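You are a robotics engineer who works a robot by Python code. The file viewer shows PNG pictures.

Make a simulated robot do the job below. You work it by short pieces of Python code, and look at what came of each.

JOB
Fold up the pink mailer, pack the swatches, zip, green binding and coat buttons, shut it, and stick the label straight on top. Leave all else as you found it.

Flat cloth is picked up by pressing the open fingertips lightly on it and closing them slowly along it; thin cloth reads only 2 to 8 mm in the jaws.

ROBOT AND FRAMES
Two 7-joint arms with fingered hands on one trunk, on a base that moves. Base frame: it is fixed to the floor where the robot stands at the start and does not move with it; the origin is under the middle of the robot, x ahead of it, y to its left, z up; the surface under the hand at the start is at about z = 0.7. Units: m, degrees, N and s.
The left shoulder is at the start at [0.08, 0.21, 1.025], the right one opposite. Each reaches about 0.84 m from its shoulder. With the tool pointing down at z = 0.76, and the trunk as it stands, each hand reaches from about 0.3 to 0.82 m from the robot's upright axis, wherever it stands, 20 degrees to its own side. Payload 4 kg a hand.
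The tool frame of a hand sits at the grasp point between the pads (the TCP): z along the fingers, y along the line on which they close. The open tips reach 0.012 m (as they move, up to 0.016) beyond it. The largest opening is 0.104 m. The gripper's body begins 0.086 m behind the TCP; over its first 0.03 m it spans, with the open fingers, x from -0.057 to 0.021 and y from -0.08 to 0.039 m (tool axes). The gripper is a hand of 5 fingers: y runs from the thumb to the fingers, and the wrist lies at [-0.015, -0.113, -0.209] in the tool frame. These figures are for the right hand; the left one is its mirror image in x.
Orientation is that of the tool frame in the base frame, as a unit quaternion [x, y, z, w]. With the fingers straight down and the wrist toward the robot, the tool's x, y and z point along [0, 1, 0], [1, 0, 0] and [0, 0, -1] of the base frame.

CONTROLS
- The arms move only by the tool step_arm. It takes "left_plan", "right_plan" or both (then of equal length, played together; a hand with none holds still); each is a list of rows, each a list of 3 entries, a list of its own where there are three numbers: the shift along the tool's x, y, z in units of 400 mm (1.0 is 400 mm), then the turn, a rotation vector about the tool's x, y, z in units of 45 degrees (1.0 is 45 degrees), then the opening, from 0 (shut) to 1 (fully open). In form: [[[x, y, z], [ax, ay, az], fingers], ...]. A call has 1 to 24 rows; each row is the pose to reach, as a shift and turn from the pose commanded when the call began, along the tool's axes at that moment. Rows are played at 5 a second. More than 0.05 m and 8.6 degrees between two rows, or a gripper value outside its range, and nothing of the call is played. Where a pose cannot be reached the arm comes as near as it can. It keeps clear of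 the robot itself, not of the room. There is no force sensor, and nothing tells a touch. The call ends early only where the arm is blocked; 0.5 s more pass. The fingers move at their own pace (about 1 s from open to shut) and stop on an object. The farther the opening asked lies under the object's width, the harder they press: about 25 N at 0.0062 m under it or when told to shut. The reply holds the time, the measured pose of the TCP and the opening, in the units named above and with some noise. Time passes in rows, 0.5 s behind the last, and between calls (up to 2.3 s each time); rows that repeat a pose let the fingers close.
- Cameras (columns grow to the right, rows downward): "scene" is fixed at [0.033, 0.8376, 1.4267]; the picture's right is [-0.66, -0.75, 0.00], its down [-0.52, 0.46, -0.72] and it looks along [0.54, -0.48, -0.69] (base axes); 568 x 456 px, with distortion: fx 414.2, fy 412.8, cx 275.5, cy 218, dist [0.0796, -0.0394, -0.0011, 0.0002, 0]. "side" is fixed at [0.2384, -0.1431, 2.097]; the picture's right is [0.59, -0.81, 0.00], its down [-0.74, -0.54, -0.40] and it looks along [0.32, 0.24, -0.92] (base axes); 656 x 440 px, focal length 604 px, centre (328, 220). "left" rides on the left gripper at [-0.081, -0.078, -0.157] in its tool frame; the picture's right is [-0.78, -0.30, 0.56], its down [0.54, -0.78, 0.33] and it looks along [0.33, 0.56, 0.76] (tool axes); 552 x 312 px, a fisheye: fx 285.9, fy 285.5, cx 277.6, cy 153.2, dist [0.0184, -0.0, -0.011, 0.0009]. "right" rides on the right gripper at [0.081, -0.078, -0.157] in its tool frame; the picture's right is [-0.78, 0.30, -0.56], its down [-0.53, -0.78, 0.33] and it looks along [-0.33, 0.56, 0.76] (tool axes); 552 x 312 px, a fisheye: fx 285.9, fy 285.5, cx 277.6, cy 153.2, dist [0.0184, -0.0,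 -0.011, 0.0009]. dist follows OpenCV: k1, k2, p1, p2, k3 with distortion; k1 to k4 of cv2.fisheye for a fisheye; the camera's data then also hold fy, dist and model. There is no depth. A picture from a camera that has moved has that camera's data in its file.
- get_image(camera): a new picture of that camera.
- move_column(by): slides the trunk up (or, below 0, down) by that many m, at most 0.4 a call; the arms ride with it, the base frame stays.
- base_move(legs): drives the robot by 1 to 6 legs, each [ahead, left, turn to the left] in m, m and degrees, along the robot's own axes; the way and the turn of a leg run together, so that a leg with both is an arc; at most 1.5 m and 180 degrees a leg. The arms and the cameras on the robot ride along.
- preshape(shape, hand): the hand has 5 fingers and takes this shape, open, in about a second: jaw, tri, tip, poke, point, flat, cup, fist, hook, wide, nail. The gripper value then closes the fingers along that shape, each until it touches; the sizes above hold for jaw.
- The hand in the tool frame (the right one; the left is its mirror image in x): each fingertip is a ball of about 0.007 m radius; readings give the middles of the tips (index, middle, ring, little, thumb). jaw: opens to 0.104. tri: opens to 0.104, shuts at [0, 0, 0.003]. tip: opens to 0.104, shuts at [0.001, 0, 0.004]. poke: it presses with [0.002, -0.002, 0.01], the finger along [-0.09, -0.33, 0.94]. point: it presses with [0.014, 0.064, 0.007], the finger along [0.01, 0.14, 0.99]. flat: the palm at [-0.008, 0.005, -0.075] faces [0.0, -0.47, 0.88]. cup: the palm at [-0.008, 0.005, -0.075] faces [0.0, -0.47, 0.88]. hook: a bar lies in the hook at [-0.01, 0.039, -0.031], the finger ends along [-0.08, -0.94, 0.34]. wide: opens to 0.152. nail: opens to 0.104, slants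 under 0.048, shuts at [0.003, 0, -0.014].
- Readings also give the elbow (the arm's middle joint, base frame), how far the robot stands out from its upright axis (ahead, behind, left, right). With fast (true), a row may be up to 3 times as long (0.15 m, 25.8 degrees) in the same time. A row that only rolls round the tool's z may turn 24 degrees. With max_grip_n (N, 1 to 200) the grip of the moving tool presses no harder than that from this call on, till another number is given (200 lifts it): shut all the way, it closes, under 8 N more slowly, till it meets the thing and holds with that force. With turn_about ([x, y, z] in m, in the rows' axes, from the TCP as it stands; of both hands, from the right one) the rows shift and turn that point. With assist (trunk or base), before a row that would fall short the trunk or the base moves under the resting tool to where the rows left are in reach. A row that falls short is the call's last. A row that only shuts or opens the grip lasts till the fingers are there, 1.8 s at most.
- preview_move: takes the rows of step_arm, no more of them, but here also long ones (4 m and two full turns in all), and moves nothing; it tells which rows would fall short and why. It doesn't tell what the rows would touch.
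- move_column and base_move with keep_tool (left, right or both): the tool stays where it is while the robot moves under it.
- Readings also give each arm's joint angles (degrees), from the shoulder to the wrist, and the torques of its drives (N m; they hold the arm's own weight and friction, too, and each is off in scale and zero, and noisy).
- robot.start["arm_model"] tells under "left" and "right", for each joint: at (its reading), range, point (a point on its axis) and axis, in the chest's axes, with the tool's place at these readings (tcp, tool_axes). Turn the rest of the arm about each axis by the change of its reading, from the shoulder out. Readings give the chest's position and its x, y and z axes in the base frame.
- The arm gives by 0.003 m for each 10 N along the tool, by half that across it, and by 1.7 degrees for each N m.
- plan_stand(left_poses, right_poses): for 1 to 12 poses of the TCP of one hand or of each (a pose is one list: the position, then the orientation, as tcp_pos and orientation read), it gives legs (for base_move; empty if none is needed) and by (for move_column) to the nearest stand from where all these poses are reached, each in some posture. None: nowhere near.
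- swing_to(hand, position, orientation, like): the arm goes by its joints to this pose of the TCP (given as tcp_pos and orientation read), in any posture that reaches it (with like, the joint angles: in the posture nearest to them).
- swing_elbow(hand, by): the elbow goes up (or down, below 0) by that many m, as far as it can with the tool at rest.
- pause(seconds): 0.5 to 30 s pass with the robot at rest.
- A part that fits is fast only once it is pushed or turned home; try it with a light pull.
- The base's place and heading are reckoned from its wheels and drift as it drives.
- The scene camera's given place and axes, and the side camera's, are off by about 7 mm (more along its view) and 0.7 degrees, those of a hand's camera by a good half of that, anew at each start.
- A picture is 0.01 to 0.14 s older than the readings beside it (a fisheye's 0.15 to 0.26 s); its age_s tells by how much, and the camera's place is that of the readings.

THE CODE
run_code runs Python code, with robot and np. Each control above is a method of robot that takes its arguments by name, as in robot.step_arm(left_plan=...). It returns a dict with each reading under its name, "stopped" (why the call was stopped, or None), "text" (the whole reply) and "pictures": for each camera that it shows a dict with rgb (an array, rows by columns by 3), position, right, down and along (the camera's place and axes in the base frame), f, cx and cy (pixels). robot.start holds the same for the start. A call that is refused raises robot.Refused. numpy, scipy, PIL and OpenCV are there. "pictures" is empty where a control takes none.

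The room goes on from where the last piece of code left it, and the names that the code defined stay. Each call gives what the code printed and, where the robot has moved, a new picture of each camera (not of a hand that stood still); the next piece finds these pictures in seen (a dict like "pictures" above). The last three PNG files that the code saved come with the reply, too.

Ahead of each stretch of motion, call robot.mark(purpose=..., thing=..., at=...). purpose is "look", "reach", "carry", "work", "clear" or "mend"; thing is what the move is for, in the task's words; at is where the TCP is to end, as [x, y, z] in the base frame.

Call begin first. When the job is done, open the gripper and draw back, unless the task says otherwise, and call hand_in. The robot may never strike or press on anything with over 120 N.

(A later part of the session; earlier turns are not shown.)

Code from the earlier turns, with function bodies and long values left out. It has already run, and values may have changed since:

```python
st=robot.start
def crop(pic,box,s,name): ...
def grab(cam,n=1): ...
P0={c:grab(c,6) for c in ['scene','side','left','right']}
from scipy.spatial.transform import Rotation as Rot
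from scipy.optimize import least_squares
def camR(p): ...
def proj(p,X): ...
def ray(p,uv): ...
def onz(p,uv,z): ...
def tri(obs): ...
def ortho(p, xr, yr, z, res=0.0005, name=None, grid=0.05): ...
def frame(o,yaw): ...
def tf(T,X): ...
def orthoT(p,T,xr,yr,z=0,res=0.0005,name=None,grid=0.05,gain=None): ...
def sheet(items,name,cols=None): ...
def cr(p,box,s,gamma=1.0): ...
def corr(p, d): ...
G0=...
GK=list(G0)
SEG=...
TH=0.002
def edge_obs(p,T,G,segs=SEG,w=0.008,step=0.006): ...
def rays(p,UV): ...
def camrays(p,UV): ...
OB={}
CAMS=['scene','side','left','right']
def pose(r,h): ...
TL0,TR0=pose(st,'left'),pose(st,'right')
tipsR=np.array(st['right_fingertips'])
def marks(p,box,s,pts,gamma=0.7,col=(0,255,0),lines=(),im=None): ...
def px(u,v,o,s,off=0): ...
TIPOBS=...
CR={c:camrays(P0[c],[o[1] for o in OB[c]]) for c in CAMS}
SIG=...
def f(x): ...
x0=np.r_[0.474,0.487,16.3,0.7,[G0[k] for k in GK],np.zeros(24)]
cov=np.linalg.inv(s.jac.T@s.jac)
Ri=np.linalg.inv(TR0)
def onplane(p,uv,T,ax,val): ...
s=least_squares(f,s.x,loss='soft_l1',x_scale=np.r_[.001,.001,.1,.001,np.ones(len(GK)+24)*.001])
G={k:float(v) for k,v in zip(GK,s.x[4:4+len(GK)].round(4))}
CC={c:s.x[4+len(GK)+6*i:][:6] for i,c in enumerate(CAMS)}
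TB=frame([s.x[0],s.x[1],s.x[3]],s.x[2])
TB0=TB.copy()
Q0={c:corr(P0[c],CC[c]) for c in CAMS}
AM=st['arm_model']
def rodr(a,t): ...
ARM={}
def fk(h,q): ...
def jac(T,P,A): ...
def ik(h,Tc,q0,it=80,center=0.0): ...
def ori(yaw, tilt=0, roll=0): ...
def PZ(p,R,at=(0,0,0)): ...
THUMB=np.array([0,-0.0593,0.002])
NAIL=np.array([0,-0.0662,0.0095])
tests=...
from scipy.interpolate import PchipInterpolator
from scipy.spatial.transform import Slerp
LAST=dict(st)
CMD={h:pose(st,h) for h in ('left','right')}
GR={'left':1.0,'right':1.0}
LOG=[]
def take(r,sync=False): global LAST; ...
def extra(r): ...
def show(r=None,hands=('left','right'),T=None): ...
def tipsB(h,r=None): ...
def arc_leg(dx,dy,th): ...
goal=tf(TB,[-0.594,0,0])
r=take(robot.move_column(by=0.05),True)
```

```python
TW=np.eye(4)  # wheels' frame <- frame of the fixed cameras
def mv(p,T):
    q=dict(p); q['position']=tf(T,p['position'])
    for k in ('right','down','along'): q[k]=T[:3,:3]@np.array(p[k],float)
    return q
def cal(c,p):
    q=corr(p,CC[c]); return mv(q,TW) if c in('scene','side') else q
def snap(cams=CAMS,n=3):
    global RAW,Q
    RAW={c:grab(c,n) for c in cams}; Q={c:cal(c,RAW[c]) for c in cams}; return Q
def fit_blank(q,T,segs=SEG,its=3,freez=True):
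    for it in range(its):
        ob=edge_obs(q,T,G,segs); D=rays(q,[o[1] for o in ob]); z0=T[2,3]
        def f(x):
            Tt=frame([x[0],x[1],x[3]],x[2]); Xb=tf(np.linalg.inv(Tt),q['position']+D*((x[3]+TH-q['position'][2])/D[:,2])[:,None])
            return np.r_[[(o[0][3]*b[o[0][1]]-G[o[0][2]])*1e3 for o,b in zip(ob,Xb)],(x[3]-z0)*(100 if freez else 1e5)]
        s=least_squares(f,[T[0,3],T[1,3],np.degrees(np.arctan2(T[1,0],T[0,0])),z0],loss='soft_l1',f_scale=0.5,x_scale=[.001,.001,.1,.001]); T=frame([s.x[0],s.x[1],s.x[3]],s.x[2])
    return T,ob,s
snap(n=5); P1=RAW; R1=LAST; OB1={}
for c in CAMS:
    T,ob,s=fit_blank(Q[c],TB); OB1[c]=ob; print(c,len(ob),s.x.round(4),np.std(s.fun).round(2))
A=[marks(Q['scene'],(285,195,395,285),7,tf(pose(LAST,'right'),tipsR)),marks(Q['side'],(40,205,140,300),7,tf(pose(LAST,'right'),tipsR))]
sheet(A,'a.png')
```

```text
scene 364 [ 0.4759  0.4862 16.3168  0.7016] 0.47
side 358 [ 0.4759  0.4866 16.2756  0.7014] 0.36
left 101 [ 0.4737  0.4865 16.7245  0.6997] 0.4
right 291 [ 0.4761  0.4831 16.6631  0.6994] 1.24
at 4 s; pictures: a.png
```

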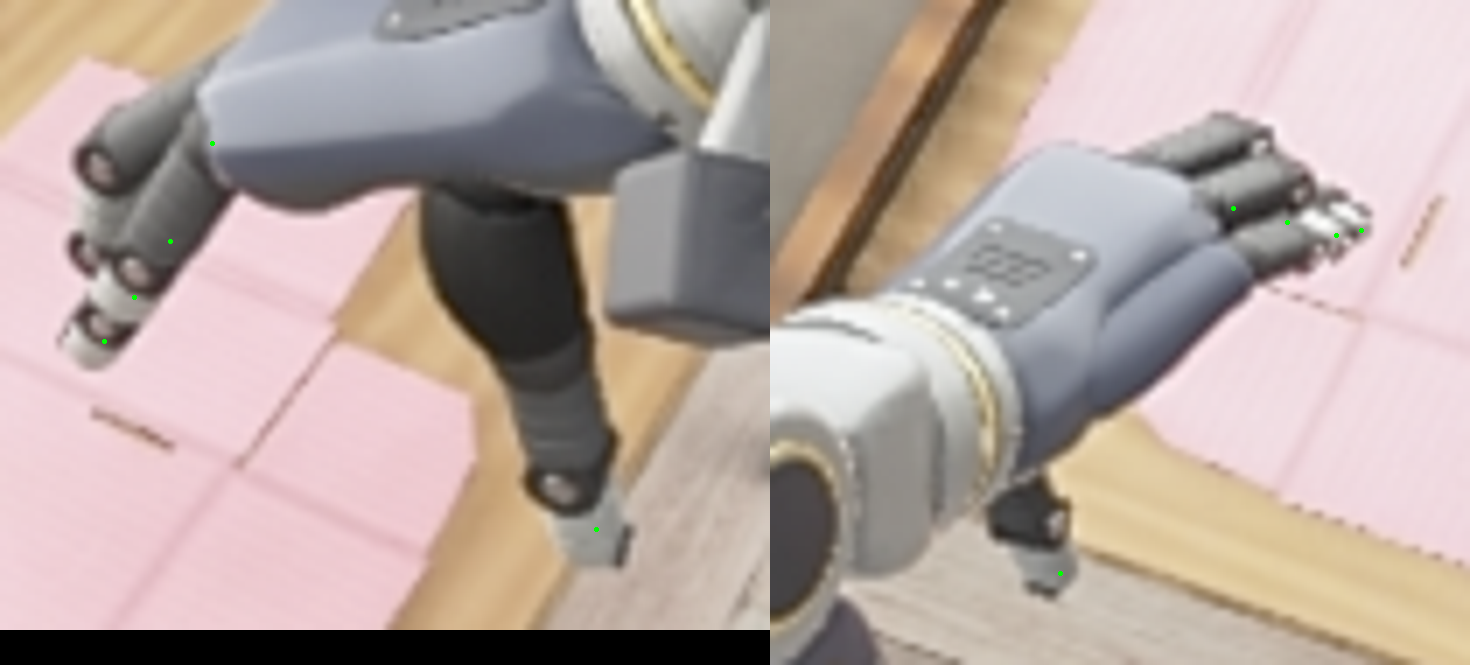

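```python
SETS=[dict(P=P0,OB=OB,odo=0),dict(P=P1,OB=OB1,odo=1)]
for S in SETS: S['CR']={c:camrays(S['P'][c],[o[1] for o in S['OB'][c]]) for c in S['OB']}
TR1=pose(R1,'right')
TIP1=[('scene',tf(TR1,[0.006,0.0587,0.003]),px(90,340,(285,195),7),0.7),('scene',tf(TR1,THUMB),px(595,540,(285,195),7),0.7),('side',tf(TR1,THUMB),px(1047,567,(40,205),7,770),0.7)]
def odo(x): 
    c=np.array([0.476,0.486,0]); T=frame([0,0,0],x[2]); T[:3,3]=c-T[:3,:3]@c+[x[0],x[1],0]; return T
nG=len(GK)
def fg(x):
    T=frame([x[0],x[1],x[3]],x[2]); Gx=dict(zip(GK,x[4:4+nG])); cc={c:x[4+nG+6*i:][:6] for i,c in enumerate(CAMS)}; Tw=odo(x[-3:]); res=[]
    for c in CAMS: res+=list(cc[c]/np.array(SIG[c]))
    for S in SETS:
        for c in S['OB']:
            q=corr(S['P'][c],cc[c]); D=S['CR'][c]@camR(q); Ti=np.linalg.inv(Tw@T if (S['odo'] and c in('left','right')) else T)
            Xb=tf(Ti,q['position']+D*((x[3]+TH-q['position'][2])/D[:,2])[:,None])
            res+=[(o[0][3]*b[o[0][1]]-Gx[o[0][2]])/0.0012 for o,b in zip(S['OB'][c],Xb)]
    for c,X,uv,sg in TIPOBS: res+=list((proj(corr(P0[c],cc[c]),X)-uv)/sg)
    for c,X,uv,sg in TIP1: res+=list((proj(mv(corr(P1[c],cc[c]),Tw),X)-uv)/sg)
    res.append((x[3]-0.7)/0.02)
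    return np.array(res)
def gfit(x0):
    global G,CC,TW,TB,XG
    s=least_squares(fg,x0,loss='soft_l1',x_scale=np.r_[.001,.001,.1,.001,np.ones(nG+24)*.001,.001,.001,.1]); XG=s.x
    G={k:float(v) for k,v in zip(GK,s.x[4:4+nG].round(4))}; CC={c:s.x[4+nG+6*i:][:6] for i,c in enumerate(CAMS)}; TW=odo(s.x[-3:]); TB=TW@frame([s.x[0],s.x[1],s.x[3]],s.x[2])
    print(s.x[:4],s.x[-3:],'sd z',np.sqrt(np.linalg.inv(s.jac.T@s.jac)[3,3]).round(4),'rms',np.std(s.fun).round(2),s.fun[-7:].round(1)); print(G); print({c:(CC[c]*1e3).round(1) for c in CC})
gfit(np.r_[TB0[0,3],TB0[1,3],16.32,TB0[2,3],[G[k] for k in GK],np.concatenate([CC[c] for c in CAMS]),0,0,0])
# ---- paths
def path(T0,g0,wps,v=0.15,w=35,n=None,at=(0,0,0),ease=True):
    """wps: list of (pose in the wheels' frame, opening); gives (pose, opening) for each row"""
    at=np.array(at,float); Ts=[T0]+[x[0] for x in wps]; gs=[g0]+[x[1] for x in wps]
    ps=np.array([tf(T,at) for T in Ts]); Rs=Rot.from_matrix([T[:3,:3] for T in Ts]); s=[0]
    for i in range(1,len(Ts)):
        s.append(s[-1]+max(np.linalg.norm(ps[i]-ps[i-1])/v,np.degrees((Rs[i]*Rs[i-1].inv()).magnitude())/w,abs(gs[i]-gs[i-1])*1.0,0.02))
    s=np.array(s); N=n or max(1,int(np.ceil(s[-1]*5*(1.2 if ease else 1))))
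    u=np.arange(1,N+1)/N
    if ease: u=u-0.16*np.sin(2*np.pi*u)/(2*np.pi)*1.2
    t=np.clip(u*s[-1],0,s[-1]); Pp=PchipInterpolator(s,ps)(t); Rr=Slerp(s,Rs)(t); gg=np.interp(t,s,gs)
    return [(PZ(Pp[i],Rr[i].as_matrix(),at),float(np.clip(gg[i],0,1))) for i in range(N)]
def rows_of(T0,pl):
    out=[]
    for T,g in pl:
        D=np.linalg.inv(T0)@T; out.append([[float(a) for a in D[:3,3]/0.4],[float(a) for a in np.degrees(Rot.from_matrix(D[:3,:3]).as_rotvec())/45],float(g)])
    return out
def play(left=None,right=None,**kw):
    pl={h:list(p) for h,p in (('left',left),('right',right)) if p}; N=max(len(p) for p in pl.values())
    for h in pl: pl[h]+=[pl[h][-1]]*(N-len(pl[h]))
    k=int(np.ceil(N/24)); cuts=np.linspace(0,N,k+1).round().astype(int)
    for a,b in zip(cuts[:-1],cuts[1:]):
        r=take(robot.step_arm(**{h+'_plan':rows_of(CMD[h],pl[h][a:b]) for h in pl},**kw))
        for h in pl: CMD[h],GR[h]=pl[h][b-1]
        if r['stopped']:
            print('STOPPED',r['stopped']); break
    return r
def prev(left=None,right=None):
    pl={h:list(p) for h,p in (('left',left),('right',right)) if p}; N=max(len(p) for p in pl.values())
    for h in pl: pl[h]+=[pl[h][-1]]*(N-len(pl[h]))
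    idx=np.unique(np.linspace(0,N-1,min(N,24)).round().astype(int))
    r=robot.preview_move(**{h+'_plan':rows_of(CMD[h],[pl[h][i] for i in idx]) for h in pl}); print('preview:',r['text']); return r
def B(p,yaw=0,tilt=0,roll=0,at=(0,0,0),T=None): return (TB if T is None else T)@PZ(p,ori(yaw,tilt,roll),at)
def go(h,wps,**kw): return path(CMD[h],GR[h],wps,**kw)
def mark(purpose,thing,T): robot.mark(purpose=purpose,thing=thing,at=[round(float(v),4) for v in T[:3,3]])
pl=go('left',[(B((-0.02,0.12,0.13),-42),0.7),(B((0.015,0.045,0.04),-50),0.6)],v=0.2)
pr=go('right',[(B((-0.23,-0.06,0.17),20,25),1),(B((-0.30,-0.09,0.02),40,55,at=THUMB),1),(B((-0.275,-0.05,-0.025),40,60,at=THUMB),1)],v=0.2)
print(len(pl),len(pr)); r=prev(pl,pr); print(r.keys())
```

```text
[ 0.4761  0.4836 16.4097  0.7017] [-0.0005  0.0006  0.4339] sd z 0.0012 rms 0.63 [ 0.5  0.6 -0.6 -0.2 -0.4  0.2  0.1]
{'xf': 0.1455, 'ye': 0.182, 'yi': 0.2618, 'xi': 0.07, 'yd': 0.1661, 'yt': 0.0999, 'xt': 0.3531, 'a': 0.0737, 'xl': 0.1441, 'xk': 0.288, 'b': 0.1149, 'yw': 0.1118, 'yl': 0.1037, 'ys': 0.1086, 'yo': 0.1886}
{'scene': array([ 2.1, -4. ,  8.6,  0.5, -5.6, -2.8]), 'side': array([ 0.8,  3.1,  8.4, -0.1,  1.4,  7.9]), 'left': array([-1.4, -1.9,  2.7,  1.8,  8.9, -6.3]), 'right': array([-0.6,  1.9, -0.1,  2.3,  2.2, -1.3])}
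16 14
preview: right hand would fall short: row 6, 7, 8, 9, 10, 11, 12, 13 (row 6: the arm would meet the robot's body; short by 0.009 m and 3.0 degrees; another posture of the arm reaches the last pose; with assist the robot looks for a place from which the rows are in reach)
left fingertips at the last pose, as now bent (base frame): [[0.522, 0.494, 0.742], [0.532, 0.508, 0.741], [0.542, 0.521, 0.745], [0.548, 0.536, 0.764], [0.427, 0.563, 0.743]]
right fingertips at the last pose, as now bent (base frame): [[0.254, 0.408, 0.778], [0.269, 0.4, 0.779], [0.281, 0.388, 0.781], [0.284, 0.365, 0.789], [0.227, 0.355, 0.678]]
dict_keys(['stopped', 'text', 'right hand would fall short', 'left fingertips at the last pose, as now bent (base frame)', 'right fingertips at the last pose, as now bent (base frame)', 'pictures'])
at 4 s; pictures: scene, side
```

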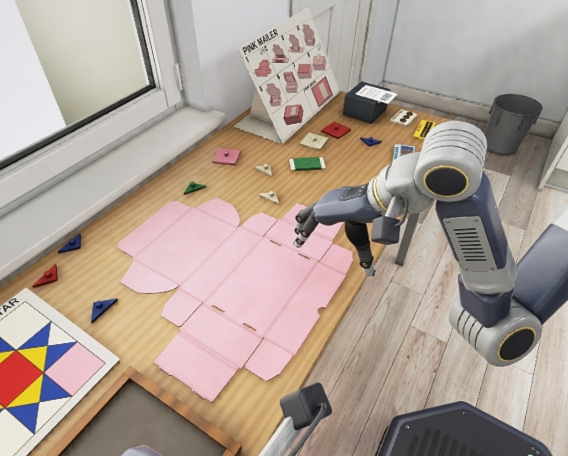

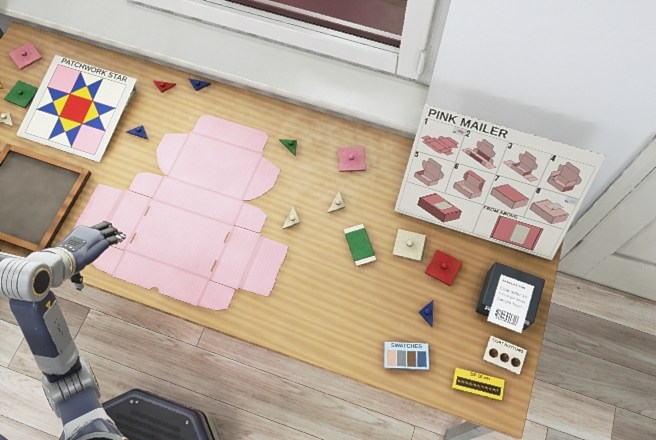

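```python
_fg=fg
NE=sum(len(S['OB'][c]) for S in SETS for c in S['OB'])
def fg(x):
    r=_fg(x); r[24:24+NE]*=0.264/x[4+GK.index('yi')]; return r
gfit(XG)
for wp in ([(B((-0.2,-0.15,0.17),20,20),1),(B((-0.29,-0.14,0.03),45,55,at=THUMB),1),(B((-0.275,-0.05,-0.025),45,60,at=THUMB),1)],
           [(B((-0.19,-0.15,0.17),35,20),1),(B((-0.27,-0.14,0.03),55,50,at=THUMB),1),(B((-0.27,-0.05,-0.025),55,55,at=THUMB),1)],
           [(B((-0.17,-0.1,0.17),35,20),1),(B((-0.22,-0.08,0.03),45,50,at=THUMB),1),(B((-0.21,-0.05,-0.025),45,60,at=THUMB),1)]):
    pr=go('right',wp,v=0.2); r=robot.preview_move(right_plan=rows_of(CMD['right'],pr)); print(len(pr),r['text'].split('\n')[0])
```

```text
[ 0.4765  0.484  16.4233  0.7009] [-0.0001 -0.0001  0.4169] sd z 0.0012 rms 0.63 [ 0.6  0.8 -0.7  0.  -0.7  0.1  0. ]
{'xf': 0.1458, 'ye': 0.1824, 'yi': 0.2624, 'xi': 0.0701, 'yd': 0.1665, 'yt': 0.1002, 'xt': 0.354, 'a': 0.0739, 'xl': 0.1445, 'xk': 0.2887, 'b': 0.1151, 'yw': 0.112, 'yl': 0.1039, 'ys': 0.1088, 'yo': 0.1891}
{'scene': array([ 2.1, -3.8,  7. ,  0.5, -6.1, -2.9]), 'side': array([1. , 2.9, 5.7, 0. , 1.7, 7.6]), 'left': array([-1.4, -1.9,  2.7,  1.8,  8.6, -6.5]), 'right': array([-0.6,  2. ,  0.1,  2.5,  2.7, -1.3])}
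17 every row is in reach
17 every row is in reach
14 every row is in reach
at 4 s; pictures: scene, side
```

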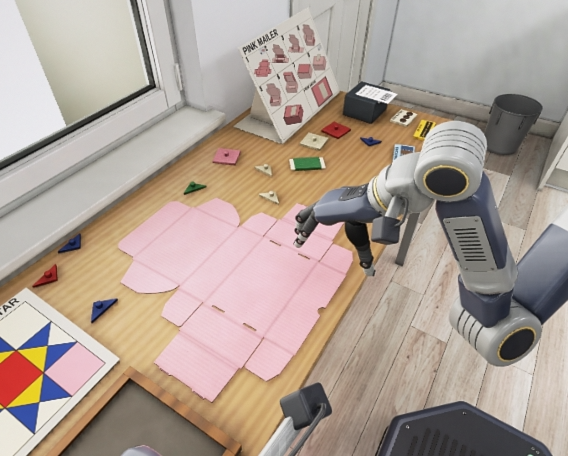

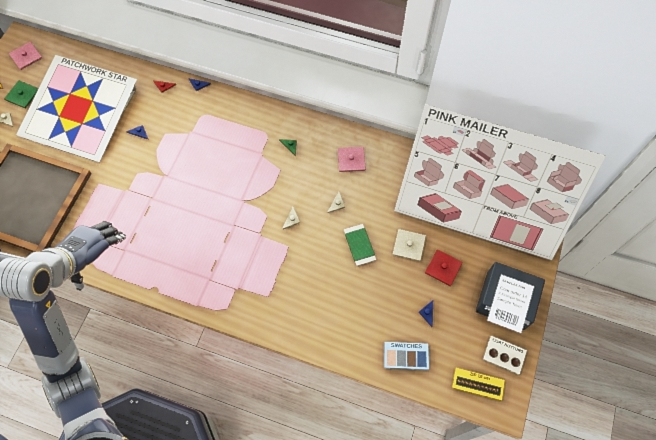

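```python
pl=go('left',[(B((-0.02,0.12,0.13),-42),0.7),(B((0.015,0.045,0.035),-50),0.6)],n=18)
pr=go('right',[(B((-0.2,-0.15,0.17),20,20),1),(B((-0.285,-0.13,0.03),45,55,at=THUMB),1),(B((-0.27,-0.05,-0.025),45,60,at=THUMB),1)],n=18)
mark('reach','pink mailer',pl[-1][0])
play(pl,pr); show(); print(tipsB('left')); print(np.array(LAST['left_fingertips']))
```

```text
t 7.7 stopped None ['right hand out of reach, approached as far as the arm can: row 13 (row 13: joint 3, 6 at its end (1 is at the shoulder); short by 0.022 m and 7.0 degrees)', "left joints allow a turn about the tool's z of: [100.0, -170.0]", "right joints allow a turn about the tool's z of: [0.0, -120.0]"]
  left tcp [-0.02    0.1188  0.1322] err mm [-35.   73.8  97.2] deg 8.1 w 0.0751 q [ 34  60 -59  84  59 -76  -8] tau [-0.6 13.4  5.   4.1 -0.   0.8  0.1]
  right tcp [-0.2456 -0.1251  0.1103] err mm [  4.7 -94.8  82.9] deg 17.8 w 0.1036 q [ -75   48  147  128   54 -116  -97] tau [ 0.   5.1 -1.3  4.   1.2 -0.3 -0. ]
[[ 0.0081  0.0858  0.1279]
 [ 0.0194  0.0986  0.1277]
 [ 0.0309  0.1085  0.1325]
 [ 0.0435  0.12    0.1452]
 [-0.0532  0.1486  0.129 ]]
[[-0.0058  0.043   0.0041]
 [ 0.0113  0.0429  0.0043]
 [ 0.0264  0.0448 -0.0005]
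 [ 0.0433  0.0464 -0.0133]
 [ 0.     -0.0446  0.0034]]
at 8 s; pictures: scene, right, left, side
```

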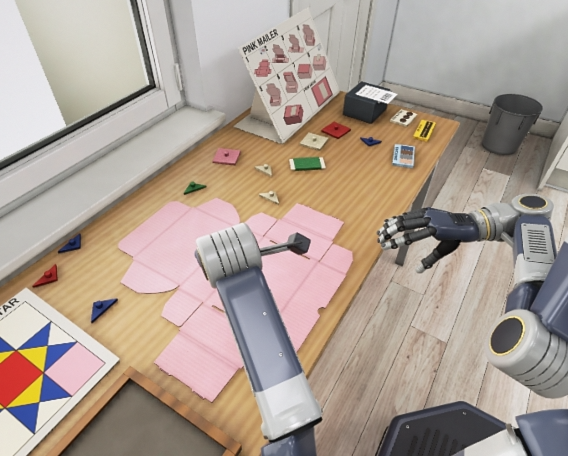

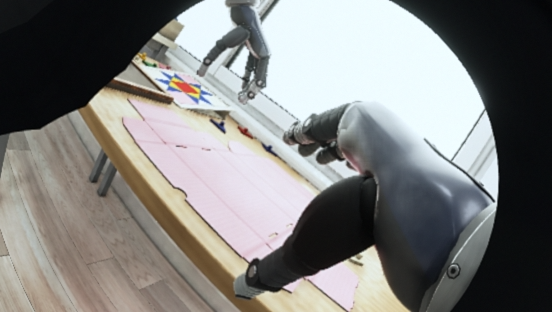

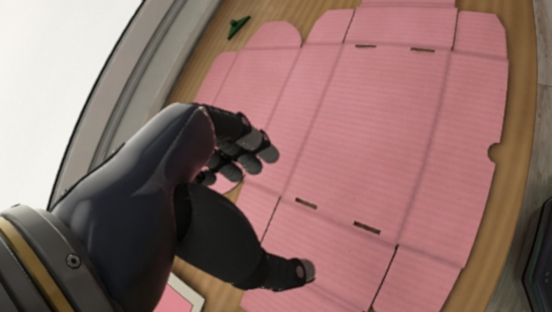

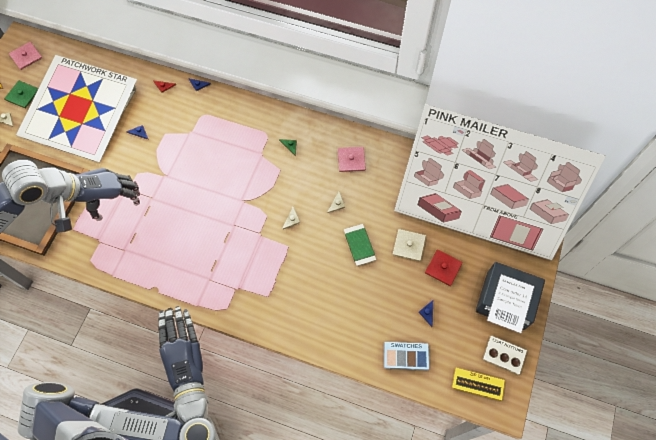

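```python
for h in CMD: CMD[h]=pose(LAST,h)
GR['left']=pl[12][1]; print(GR)
def chestT(r=None):
    r=r or LAST; T=np.eye(4); R=np.array(r['chest axes']).T; u,_,vt=np.linalg.svd(R); T[:3,:3]=u@vt; T[:3,3]=r['chest position']; return T
print((chestT()@fk('right',LAST['right_joint angles'])[0])[:3,3],LAST['right_tcp_pos'])
def family(h,T,Tc=None,n=60,seed=0):
    Tc=chestT() if Tc is None else Tc; rg=np.random.default_rng(seed); out=[]; rng=ARM[h]['rng']
    for i in range(n):
        q,e=ik(h,np.linalg.inv(Tc)@T,rg.uniform(rng[:,0]*0.8,rng[:,1]*0.8))
        if e<5e-4 and not any(np.abs(q-o[0]).max()<18 for o in out): out.append((q,fk(h,q)[1][3]))
    return sorted(out,key=lambda o:(o[0][5]>0,o[1][1]))
Tst=B((-0.27,-0.05,-0.025),45,60,at=THUMB)
for q,e in family('right',Tst,n=120): print(q.round(0),e.round(2))
```

```text
{'left': 0.6997665022999948, 'right': 1.0}
[0.2771 0.2901 0.8118] [0.2776, 0.293, 0.8112]
[ -99.  -50.   23.  100. -124.  -49.  152.] [ 0.11 -0.45 -0.18]
[ -76.  -43.   22.  100. -154.  -37.  172.] [ 0.02 -0.42 -0.21]
[ -46.  -36.   16.  100.  162.  -36. -154.] [-0.06 -0.35 -0.23]
[ -25.  -34.    9.  100.  138.  -42. -137.] [-0.09 -0.29 -0.24]
[   7.  -33.   -3.  100.  114.  -56. -124.] [-0.1  -0.19 -0.24]
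[  51.  -38.  -18.  100.   90.  -81. -118.] [-0.05 -0.06 -0.23]
[  82.  -45.  -23.  100.   72. -102. -121.] [ 0.04  0.01 -0.2 ]
[-94. -49.  23. 100.  51.  47. -25.] [ 0.09 -0.45 -0.19]
[-80. -44.  22. 100.  33.  39. -13.] [ 0.03 -0.43 -0.2 ]
[-65. -40.  20. 100.  11.  35.   4.] [-0.02 -0.4  -0.22]
[-48. -37.  16. 100. -16.  36.  24.] [-0.06 -0.35 -0.23]
[-23. -33.   8. 100. -44.  43.  44.] [-0.09 -0.28 -0.24]
[  5. -33.  -3. 100. -65.  55.  56.] [-0.1  -0.2  -0.24]
[ 46. -37. -17. 100. -87.  78.  62.] [-0.06 -0.07 -0.23]
[  69.  -42.  -21.  100. -100.   93.   61.] [-0.   -0.01 -0.21]
at 8 s; pictures: none, as the robot has not moved
```

```python
def hand_pts(h,g=1.0):
    w=0.007+0.052*g
    pts=np.array([[0.006,w,0.003,.008],[-0.011,w,0.004,.008],[-0.028,w,0,.008],[-0.043,w,-0.017,.008],[0,-w,0.002,.009],[0,-0.5*w-0.027,-0.03,.012],[0,-0.045,-0.08,.018],
      [0.008,0.025+0.3*w,-0.036,.011],[-0.02,0.035+0.45*w,-0.04,.011],[-0.045,0.03+0.4*w,-0.045,.011],[0.008,0.02,-0.075,.016],[-0.042,0.02,-0.08,.016],[-0.015,-0.02,-0.11,.035],[-0.015,-0.065,-0.15,.04],[-0.015,-0.113,-0.209,.055],[0.087,-0.087,-0.17,.028]])
    if h=='left': pts[:,0]*=-1
    return pts
def trace(h,q1,q0=None,n=12):
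    q0=np.array(LAST[h+'_joint angles'] if q0 is None else q0); Tc=np.linalg.inv(TB)@chestT(); hp=hand_pts(h,GR[h])
    for u in np.linspace(0,1,n):
        T,Pp,_=fk(h,q0+(q1-q0)*u); X=tf(Tc@T,hp[:,:3]); low=X[:,2]-hp[:,3]; i=np.argmin(low); j=np.argmax(X[:,0]+hp[:,3])
        print('%.2f'%u,'tcp',(Tc@T)[:3,3].round(3),'lowest',X[i].round(3),'farthest',X[j].round(3),'elbow',tf(Tc,Pp[3]).round(2))
Tmid=B((-0.28,-0.08,0.03),45,55,at=THUMB)
q1,e=ik('right',np.linalg.inv(chestT())@Tmid,[-25,-34,9,100,138,-42,-137]); print(q1.round(0),e); trace('right',q1)
```

```text
[ -34.  -42.   18.  116.  131.  -32. -122.] 8.564205753665638e-06
0.00 tcp [-0.247 -0.128  0.111] lowest [-0.28  -0.152  0.069] farthest [-0.195 -0.125  0.151] elbow [-0.47  0.02  0.19]
0.09 tcp [-0.2   -0.168  0.148] lowest [-0.224 -0.199  0.103] farthest [-0.159 -0.159  0.198] elbow [-0.46 -0.01  0.15]
0.18 tcp [-0.168 -0.189  0.192] lowest [-0.183 -0.226  0.148] farthest [-0.139 -0.172  0.247] elbow [-0.47 -0.05  0.12]
0.27 tcp [-0.15  -0.19   0.231] lowest [-0.35  -0.228  0.18 ] farthest [-0.131 -0.167  0.29 ] elbow [-0.48 -0.09  0.1 ]
0.36 tcp [-0.142 -0.176  0.26 ] lowest [-0.331 -0.231  0.186] farthest [-0.133 -0.149  0.318] elbow [-0.49 -0.13  0.09]
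0.45 tcp [-0.143 -0.154  0.273] lowest [-0.32  -0.225  0.187] farthest [-0.133 -0.198  0.235] elbow [-0.51 -0.17  0.08]
0.55 tcp [-0.149 -0.129  0.271] lowest [-0.319 -0.213  0.182] farthest [-0.136 -0.171  0.232] elbow [-0.54 -0.21  0.07]
0.64 tcp [-0.159 -0.106  0.254] lowest [-0.328 -0.197  0.169] farthest [-0.145 -0.145  0.213] elbow [-0.56 -0.24  0.08]
0.73 tcp [-0.173 -0.087  0.225] lowest [-0.347 -0.181  0.152] farthest [-0.163 -0.123  0.179] elbow [-0.6  -0.27  0.09]
0.82 tcp [-0.192 -0.074  0.185] lowest [-0.375 -0.164  0.134] farthest [-0.175 -0.059  0.246] elbow [-0.63 -0.3   0.11]
0.91 tcp [-0.218 -0.065  0.136] lowest [-0.227 -0.092  0.084] farthest [-0.188 -0.055  0.193] elbow [-0.66 -0.31  0.13]
1.00 tcp [-0.257 -0.057  0.08 ] lowest [-0.28 -0.08  0.03] farthest [-0.213 -0.073  0.138] elbow [-0.69 -0.33  0.16]
at 8 s; pictures: none, as the robot has not moved
```

```python
def addset(cams):
    global NE
    P={c:grab(c,4) for c in cams}; ob={c:edge_obs(cal(c,P[c]),TB,G) for c in cams}
    S=dict(P=P,OB=ob,odo=1); S['CR']={c:camrays(P[c],[o[1] for o in ob[c]]) for c in cams}; SETS.append(S)
    NE=sum(len(S['OB'][c]) for S in SETS for c in S['OB']); print({c:len(ob[c]) for c in cams})
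addset(['left'])
def short(r): return [l for l in extra(r) if 'out of reach' in l or 'short' in l or 'block' in l]
def play(left=None,right=None,check=True,**kw):
    pl={h:list(p) for h,p in (('left',left),('right',right)) if p}; N=max(len(p) for p in pl.values())
    for h in pl: pl[h]+=[pl[h][-1]]*(N-len(pl[h]))
    k=int(np.ceil(N/24)); cuts=np.linspace(0,N,k+1).round().astype(int)
    for a,b in zip(cuts[:-1],cuts[1:]):
        plans={h+'_plan':rows_of(CMD[h],pl[h][a:b]) for h in pl}
        if check:
            t=robot.preview_move(**plans)['text']
            if 'fall short' in t: raise RuntimeError('rows %d-%d not played: '%(a,b)+t.split('\n')[0])
        r=take(robot.step_arm(**plans,**kw))
        if r['stopped'] or short(r):
            for h in pl: CMD[h]=pose(r,h)
            raise RuntimeError('stopped in rows %d-%d: %s %s'%(a,b,r['stopped'],extra(r)))
        for h in pl: CMD[h],GR[h]=pl[h][b-1]
    return r
def swing(h,T,like):
    r=take(robot.swing_to(hand=h,position=[float(v) for v in T[:3,3]],orientation=[float(v) for v in Rot.from_matrix(T[:3,:3]).as_quat()],like=[float(v) for v in like])); CMD[h]=T.copy(); return r
mark('mend','right arm posture, for the front wall',Tst)
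swing('right',Tst,[-25,-34,9,100,138,-42,-137])
pl=go('left',[(B((0.015,0.045,0.03),-50),0.6)],v=0.15)
mark('reach','pink mailer',pl[-1][0]); play(pl); show(); print(tipsB('left')); print(tipsB('right'))
addset(['left']); gfit(XG)
```

```text
{'left': 264}
t 14.7 stopped None ["left joints allow a turn about the tool's z of: [60.0, -140.0]"]
  left tcp [0.015  0.045  0.0316] err mm [-0.   0.   1.6] deg 0.3 w 0.0624 q [ 20  56 -62  63  60 -60 -21] tau [ 0.1 13.7  4.1  5.2  0.1  1.   0.1]
  right tcp [-0.2509 -0.0309  0.0273] err mm [-0.7 -0.7 -0.1] deg 0.1 w 0.1036 q [ -19  -33    7  100  132  -45 -133] tau [-0.3 -1.3  0.5  6.   0.6 -1.   0. ]
[[ 0.0354  0.0118  0.0279]
 [ 0.0479  0.0235  0.0273]
 [ 0.0602  0.0323  0.0327]
 [ 0.0746  0.0415  0.0441]
 [-0.0093  0.0736  0.028 ]]
[[-0.2328 -0.0042  0.0758]
 [-0.22   -0.0151  0.0766]
 [-0.2101 -0.0296  0.0784]
 [-0.2117 -0.0533  0.087 ]
 [-0.2707 -0.0504 -0.0246]]
{'left': 144}
[ 0.4745  0.4858 16.5235  0.7007] [ 0.0014 -0.002   0.4526] sd z 0.0009 rms 0.81 [ 0.3  1.  -1.8  0.2 -0.5 -0.5  0. ]
{'xf': 0.1467, 'ye': 0.1835, 'yi': 0.2639, 'xi': 0.0703, 'yd': 0.1672, 'yt': 0.1006, 'xt': 0.3549, 'a': 0.0742, 'xl': 0.145, 'xk': 0.2895, 'b': 0.1159, 'yw': 0.1128, 'yl': 0.1044, 'ys': 0.1095, 'yo': 0.1901}
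{'scene': array([ 0.6, -2.7,  0.7,  0.3, -4.6, -5.2]), 'side': array([ 6.6, -0.4,  0.2, -2.2, -2.6,  6.3]), 'left': array([-1.7, -3.6,  1.3, -6. ,  7.9, -5.1]), 'right': array([-1. ,  2.2, -2. ,  2.3,  2.9, -3.7])}
at 15 s; pictures: scene, right, left, side
```

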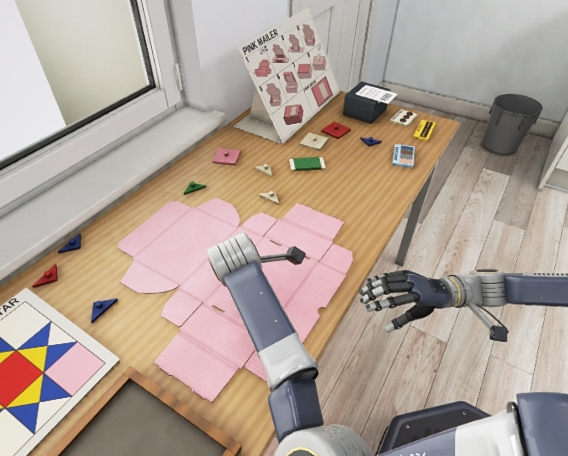

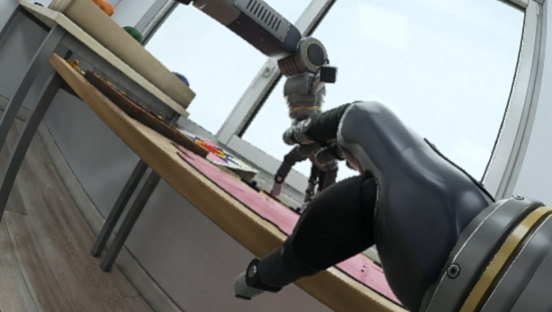

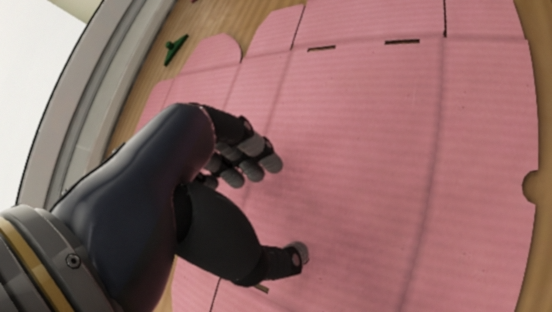

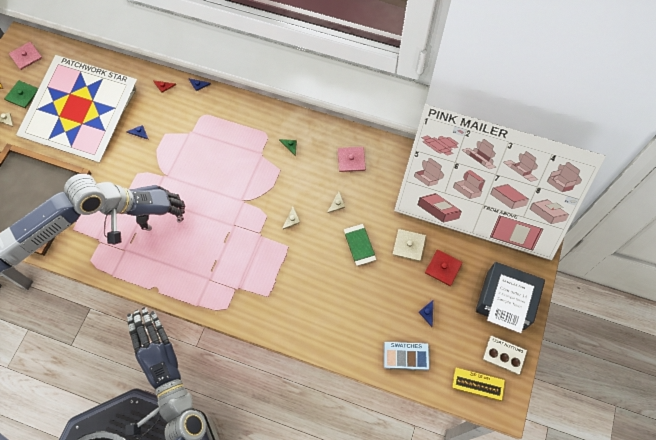

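```python
def force(h,r0,r=None):
    r=r or LAST; T,Pp,A=fk(h,r[h+'_joint angles']); J=jac(T,Pp,A)[:3]; dt=np.array(r[h+'_joint torques'])-np.array(r0[h+'_joint torques'])
    w=np.array([1,1,1,1,3,3,3.]); F=np.linalg.lstsq(J.T*w[:,None],dt*w,rcond=None)[0]; return (TB[:3,:3].T@chestT(r)[:3,:3]@F).round(1)  # force the hand puts on the room
r0=LAST
pl=go('left',[(B((0.015,0.045,0.0100),-50),0.6)],v=0.03)
mark('reach','pink mailer',pl[-1][0]); play(pl); show(hands=['left']); print(tipsB('left')); print(np.array(LAST['left_fingertips'])-np.array(r0['left_fingertips'])); print(force('left',r0))
q=snap(['right'])['right']; cr(q,(230,110,370,240),6,0.6).save('a.png')
```

```text
t 16.0 stopped None ["left joints allow a turn about the tool's z of: [50.0, -130.0]"]
  left tcp [0.0163 0.044  0.0133] err mm [ 1.3 -1.   3.3] deg 0.4 w 0.0624 q [ 20  54 -62  62  59 -58 -22] tau [-1.  11.3  2.7  3.3  0.   0.3 -0. ]
[[ 0.0367  0.0108  0.0096]
 [ 0.0492  0.0225  0.0091]
 [ 0.0615  0.0312  0.0145]
 [ 0.0759  0.0405  0.0259]
 [-0.009   0.0739  0.0098]]
[[ 0.      0.      0.    ]
 [ 0.      0.      0.    ]
 [ 0.      0.      0.    ]
 [ 0.      0.      0.    ]
 [ 0.     -0.0017 -0.0002]]
[-0.3 -0.8 -5.8]
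at 16 s; pictures: scene, left, side, a.png
```

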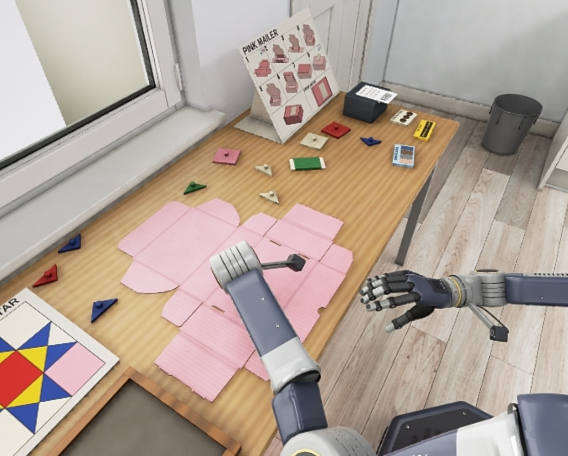

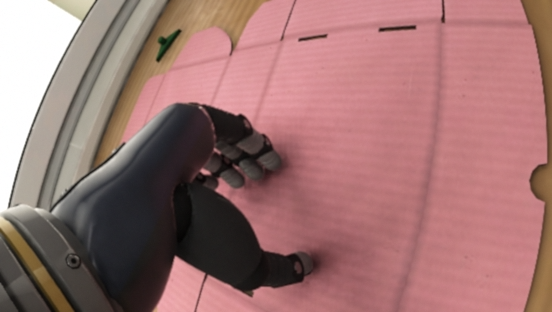

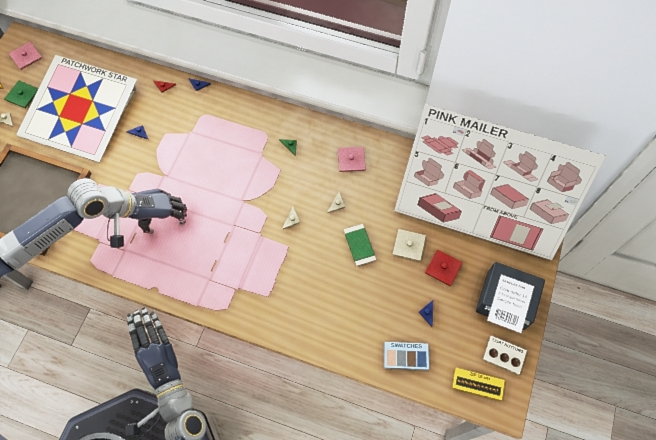

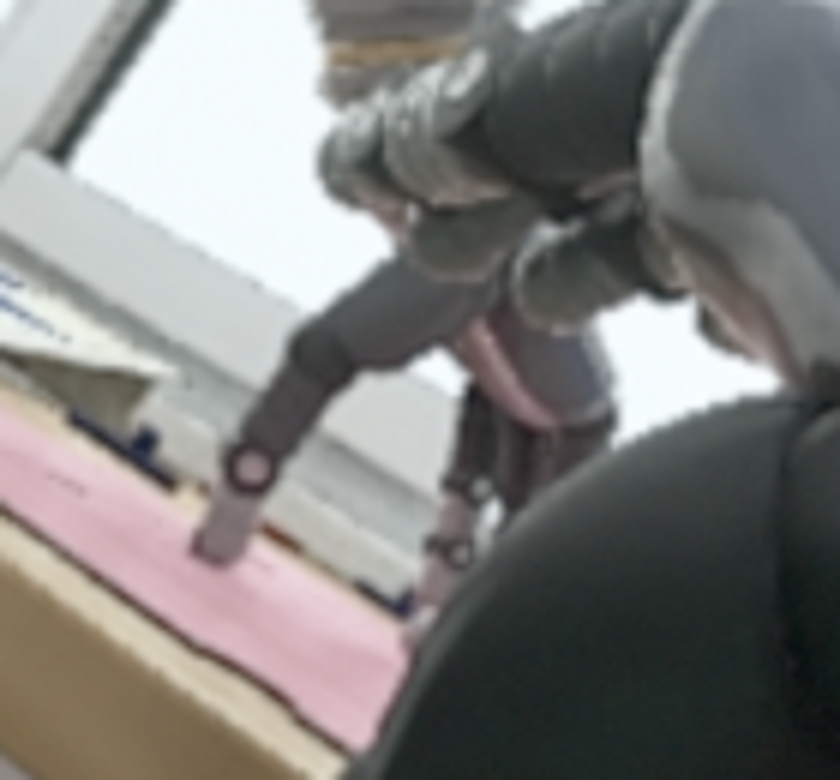

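```python
pl=go('left',[(B((0.013,0.045,0.0092),-50),0.6),(B((-0.12,0.045,0.0092),-50),0.6)],v=0.07)
mark('work','pink mailer: slide it to the table edge',pl[-1][0]); play(pl); show(hands=['left']); print(tipsB('left')); print(np.array(LAST['left_fingertips'])-np.array(r0['left_fingertips']))
snap(); TT=TB.copy()  # table frame: where the blank lay
orthoT(Q['side'],TT,(-0.32,0.38),(-0.32,0.32),0.002,0.0008,'a.png')
```

```text
t 18.7 stopped None ["left joints allow a turn about the tool's z of: [170.0, -110.0]"]
  left tcp [-0.1174  0.0455  0.0136] err mm [2.6 0.5 4.4] deg 0.5 w 0.0638 q [ 40  38 -75  96  43 -67  -9] tau [-0.5  5.6  0.9  3.1  0.2 -0.5  0. ]
[[-0.097   0.0123  0.01  ]
 [-0.0836  0.0234  0.0104]
 [-0.0722  0.0327  0.0148]
 [-0.0578  0.042   0.0264]
 [-0.1443  0.0751  0.0101]]
[[ 0.      0.      0.    ]
 [ 0.0003  0.001  -0.0009]
 [ 0.      0.      0.    ]
 [ 0.      0.      0.    ]
 [-0.0014 -0.0025 -0.0003]]
at 19 s; pictures: scene, left, side, a.png
```

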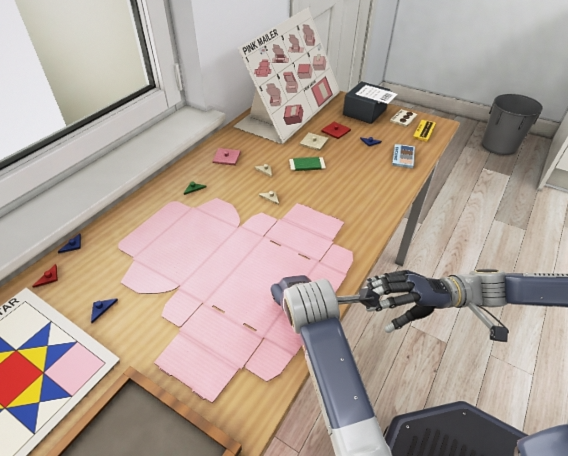

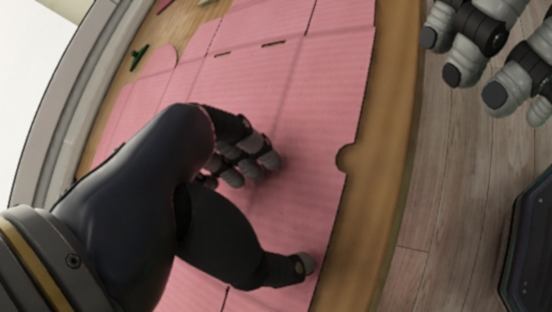

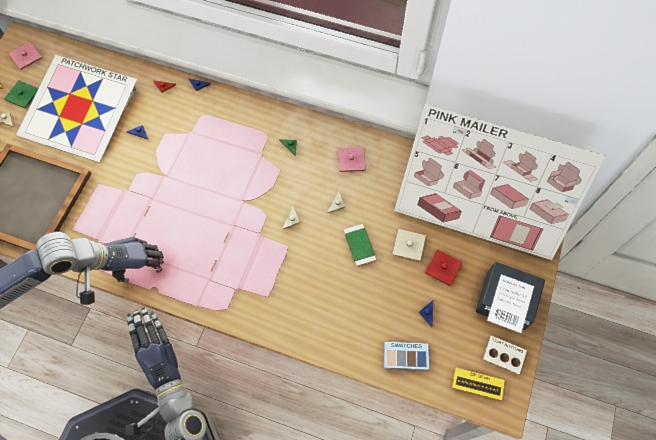

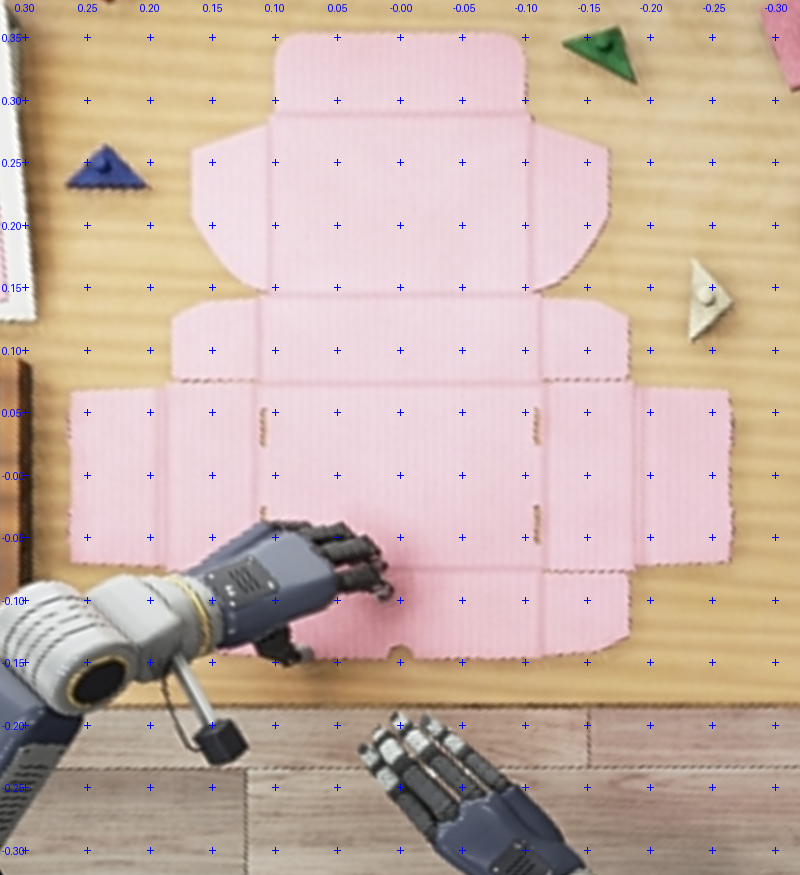

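```python
def gap(pl,pr):
    N=max(len(pl),len(pr)); best=(9,)
    for i in range(N):
        (TL,gl),(TR,gr)=pl[min(i,len(pl)-1)],pr[min(i,len(pr)-1)]; a,b=hand_pts('left',gl),hand_pts('right',gr)
        D=np.linalg.norm(tf(TL,a[:,:3])[:,None]-tf(TR,b[:,:3])[None],axis=2)-a[:,3][:,None]-b[:,3][None]; k=np.unravel_index(D.argmin(),D.shape)
        best=min(best,(round(D.min(),3),i,int(k[0]),int(k[1])))
    return best
def hold(h): return [(CMD[h],GR[h])]
pl=go('left',[(B((-0.11,0.045,0.028),-52),0.6),(B((-0.005,0.05,0.028),-65),0.6),(B((0.005,0.05,0.0092),-65),0.6)],n=14)
pr=go('right',[(B((-0.225,-0.05,0.015),32,57,at=NAIL),1),(B((-0.165,-0.05,0.014),20,55,at=NAIL),1),(B((-0.158,-0.05,0.004),20,55,at=NAIL),1)],n=14,at=NAIL)
print(gap(pl,pr))
mark('reach','front wall of the pink mailer',pr[-1][0]); play(pl,pr); show(); print(tipsB('left')); print(tipsB('right')[4],LAST['right_fingertips'][4])
r0=LAST; snap()
nl=tf(pose(LAST,'right'),NAIL); u=proj(Q['left'],nl); u2=proj(Q['right'],nl); u3=proj(Q['scene'],nl)
sheet([marks(Q['left'],(u[0]-50,max(u[1]-40,0),u[0]+50,max(u[1]-40,0)+90),7,[nl]),marks(Q['right'],(u2[0]-50,222,u2[0]+50,312),7,[nl])],'a.png')
```

```text
(np.float64(0.075), 4, 15, 0)
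t 21.9 stopped None ["left joints allow a turn about the tool's z of: [40.0, -150.0]", "right joints allow a turn about the tool's z of: [10.0, -310.0]"]
  left tcp [0.0058 0.0488 0.013 ] err mm [ 0.8 -1.2  3.8] deg 0.4 w 0.0629 q [ 20  57 -62  57  72 -62 -43] tau [-0.9 12.   2.5  3.  -0.1  0.4 -0.1]
  right tcp [-0.1295 -0.0414  0.0642] err mm [ 0.1 -1.7  0.5] deg 0.2 w 0.1036 q [   4  -21  -19  104  134  -10 -141] tau [-0.4  1.7 -0.   6.4  0.1 -1.1  0.1]
[[ 0.0158  0.0125  0.0089]
 [ 0.0318  0.0192  0.0096]
 [ 0.0462  0.0247  0.0142]
 [ 0.0624  0.0299  0.0256]
 [-0.0124  0.0844  0.0096]]
[-0.1599 -0.0524  0.015 ] [0.0002, -0.0588, 0.0019]
at 22 s; pictures: scene, right, left, side, a.png
```

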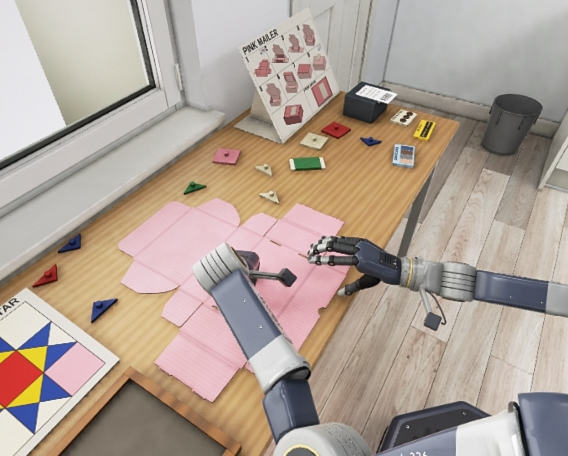

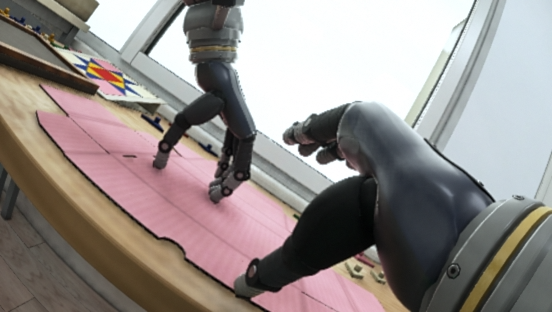

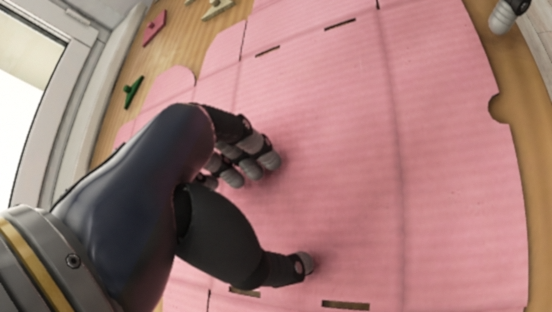

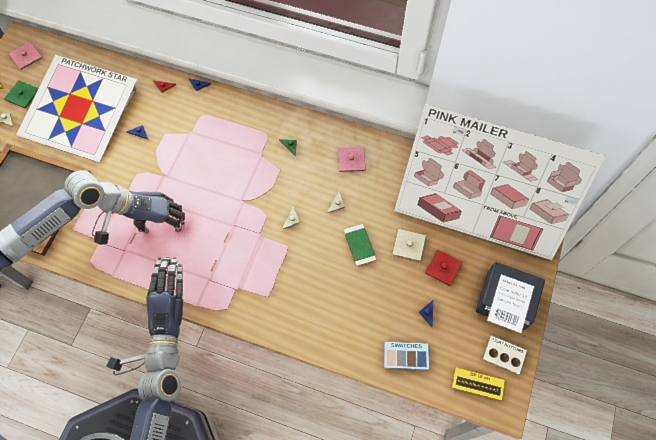

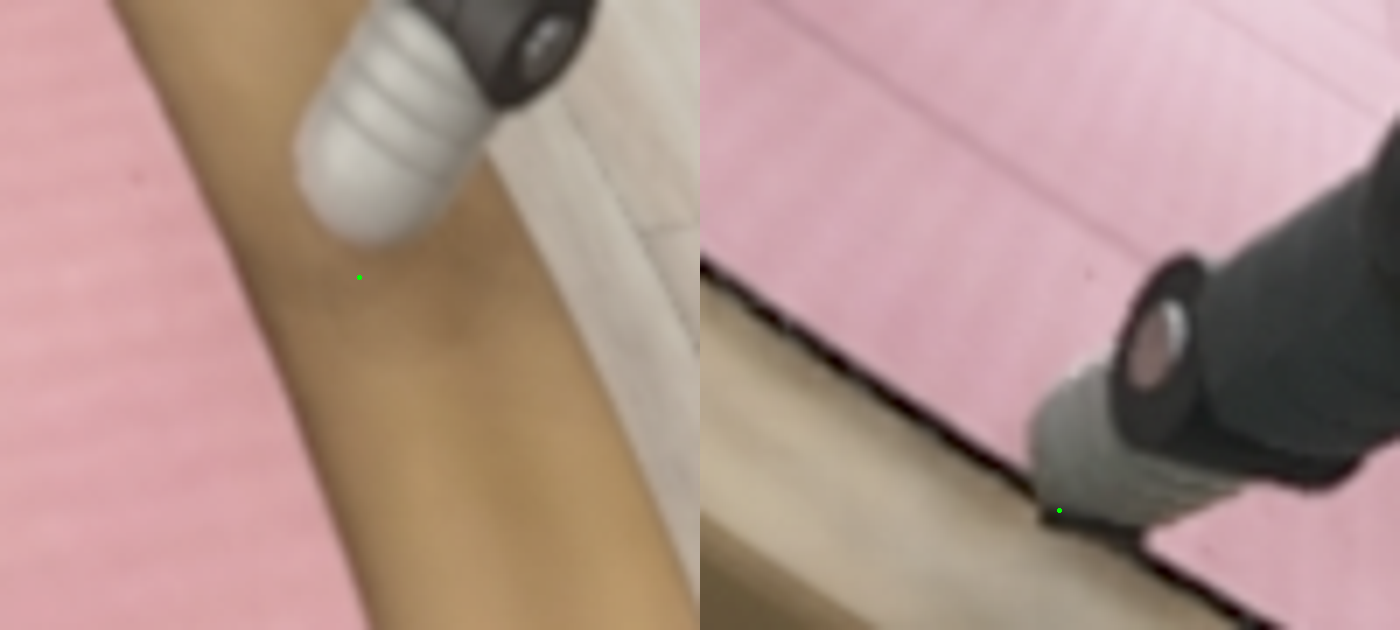

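```python
th0=np.array(LAST['right_fingertips'][4])
def thumbinfo(h='right',r0=None):
    print('thumb',tipsB(h)[4],'tool',LAST[h+'_fingertips'][4],'F',force(h,r0) if r0 else '')
pr=go('right',[(B((-0.157,-0.05,-0.0015),20,55,at=NAIL),1),(B((-0.152,-0.05,-0.002),20,55,at=NAIL),1)],n=4,at=NAIL)
mark('work','front wall of the pink mailer',pr[-1][0]); play(right=pr); show(hands=['right']); thumbinfo('right',r0)
def closeup(X,cams=('left','right'),s=7,w=50,h=45,pts=None,gamma=0.7,name='a.png',lines=()):
    out=[]
    for c in cams:
        q=Q[c]; u=proj(q,X); H,W=q['rgb'].shape[:2]; x0=int(np.clip(u[0]-w,0,W-2*w)); y0=int(np.clip(u[1]-h,0,H-2*h))
        out.append(marks(q,(x0,y0,x0+2*w,y0+2*h),s,[X] if pts is None else pts,gamma,lines=lines))
    sheet(out,name)
snap(); closeup(tf(TB,tipsB('right')[4]),lines=[tf(TB,[[-0.1467,-0.1,0.002],[-0.1467,-0.015,0.002]])])
```

```text
t 23.2 stopped None ["right joints allow a turn about the tool's z of: [10.0, -310.0]"]
  right tcp [-0.1239 -0.0398  0.0585] err mm [-0.3 -0.1  0.8] deg 0.2 w 0.1037 q [   6  -20  -20  103  134  -10 -141] tau [ 0.2  1.6 -0.4  5.7  0.1 -0.8 -0. ]
thumb [-0.1542 -0.0508  0.0093] tool [0.0002, -0.0588, 0.0019] F [ 1.8  0.5 -1.4]
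at 23 s; pictures: scene, right, side, a.png
```

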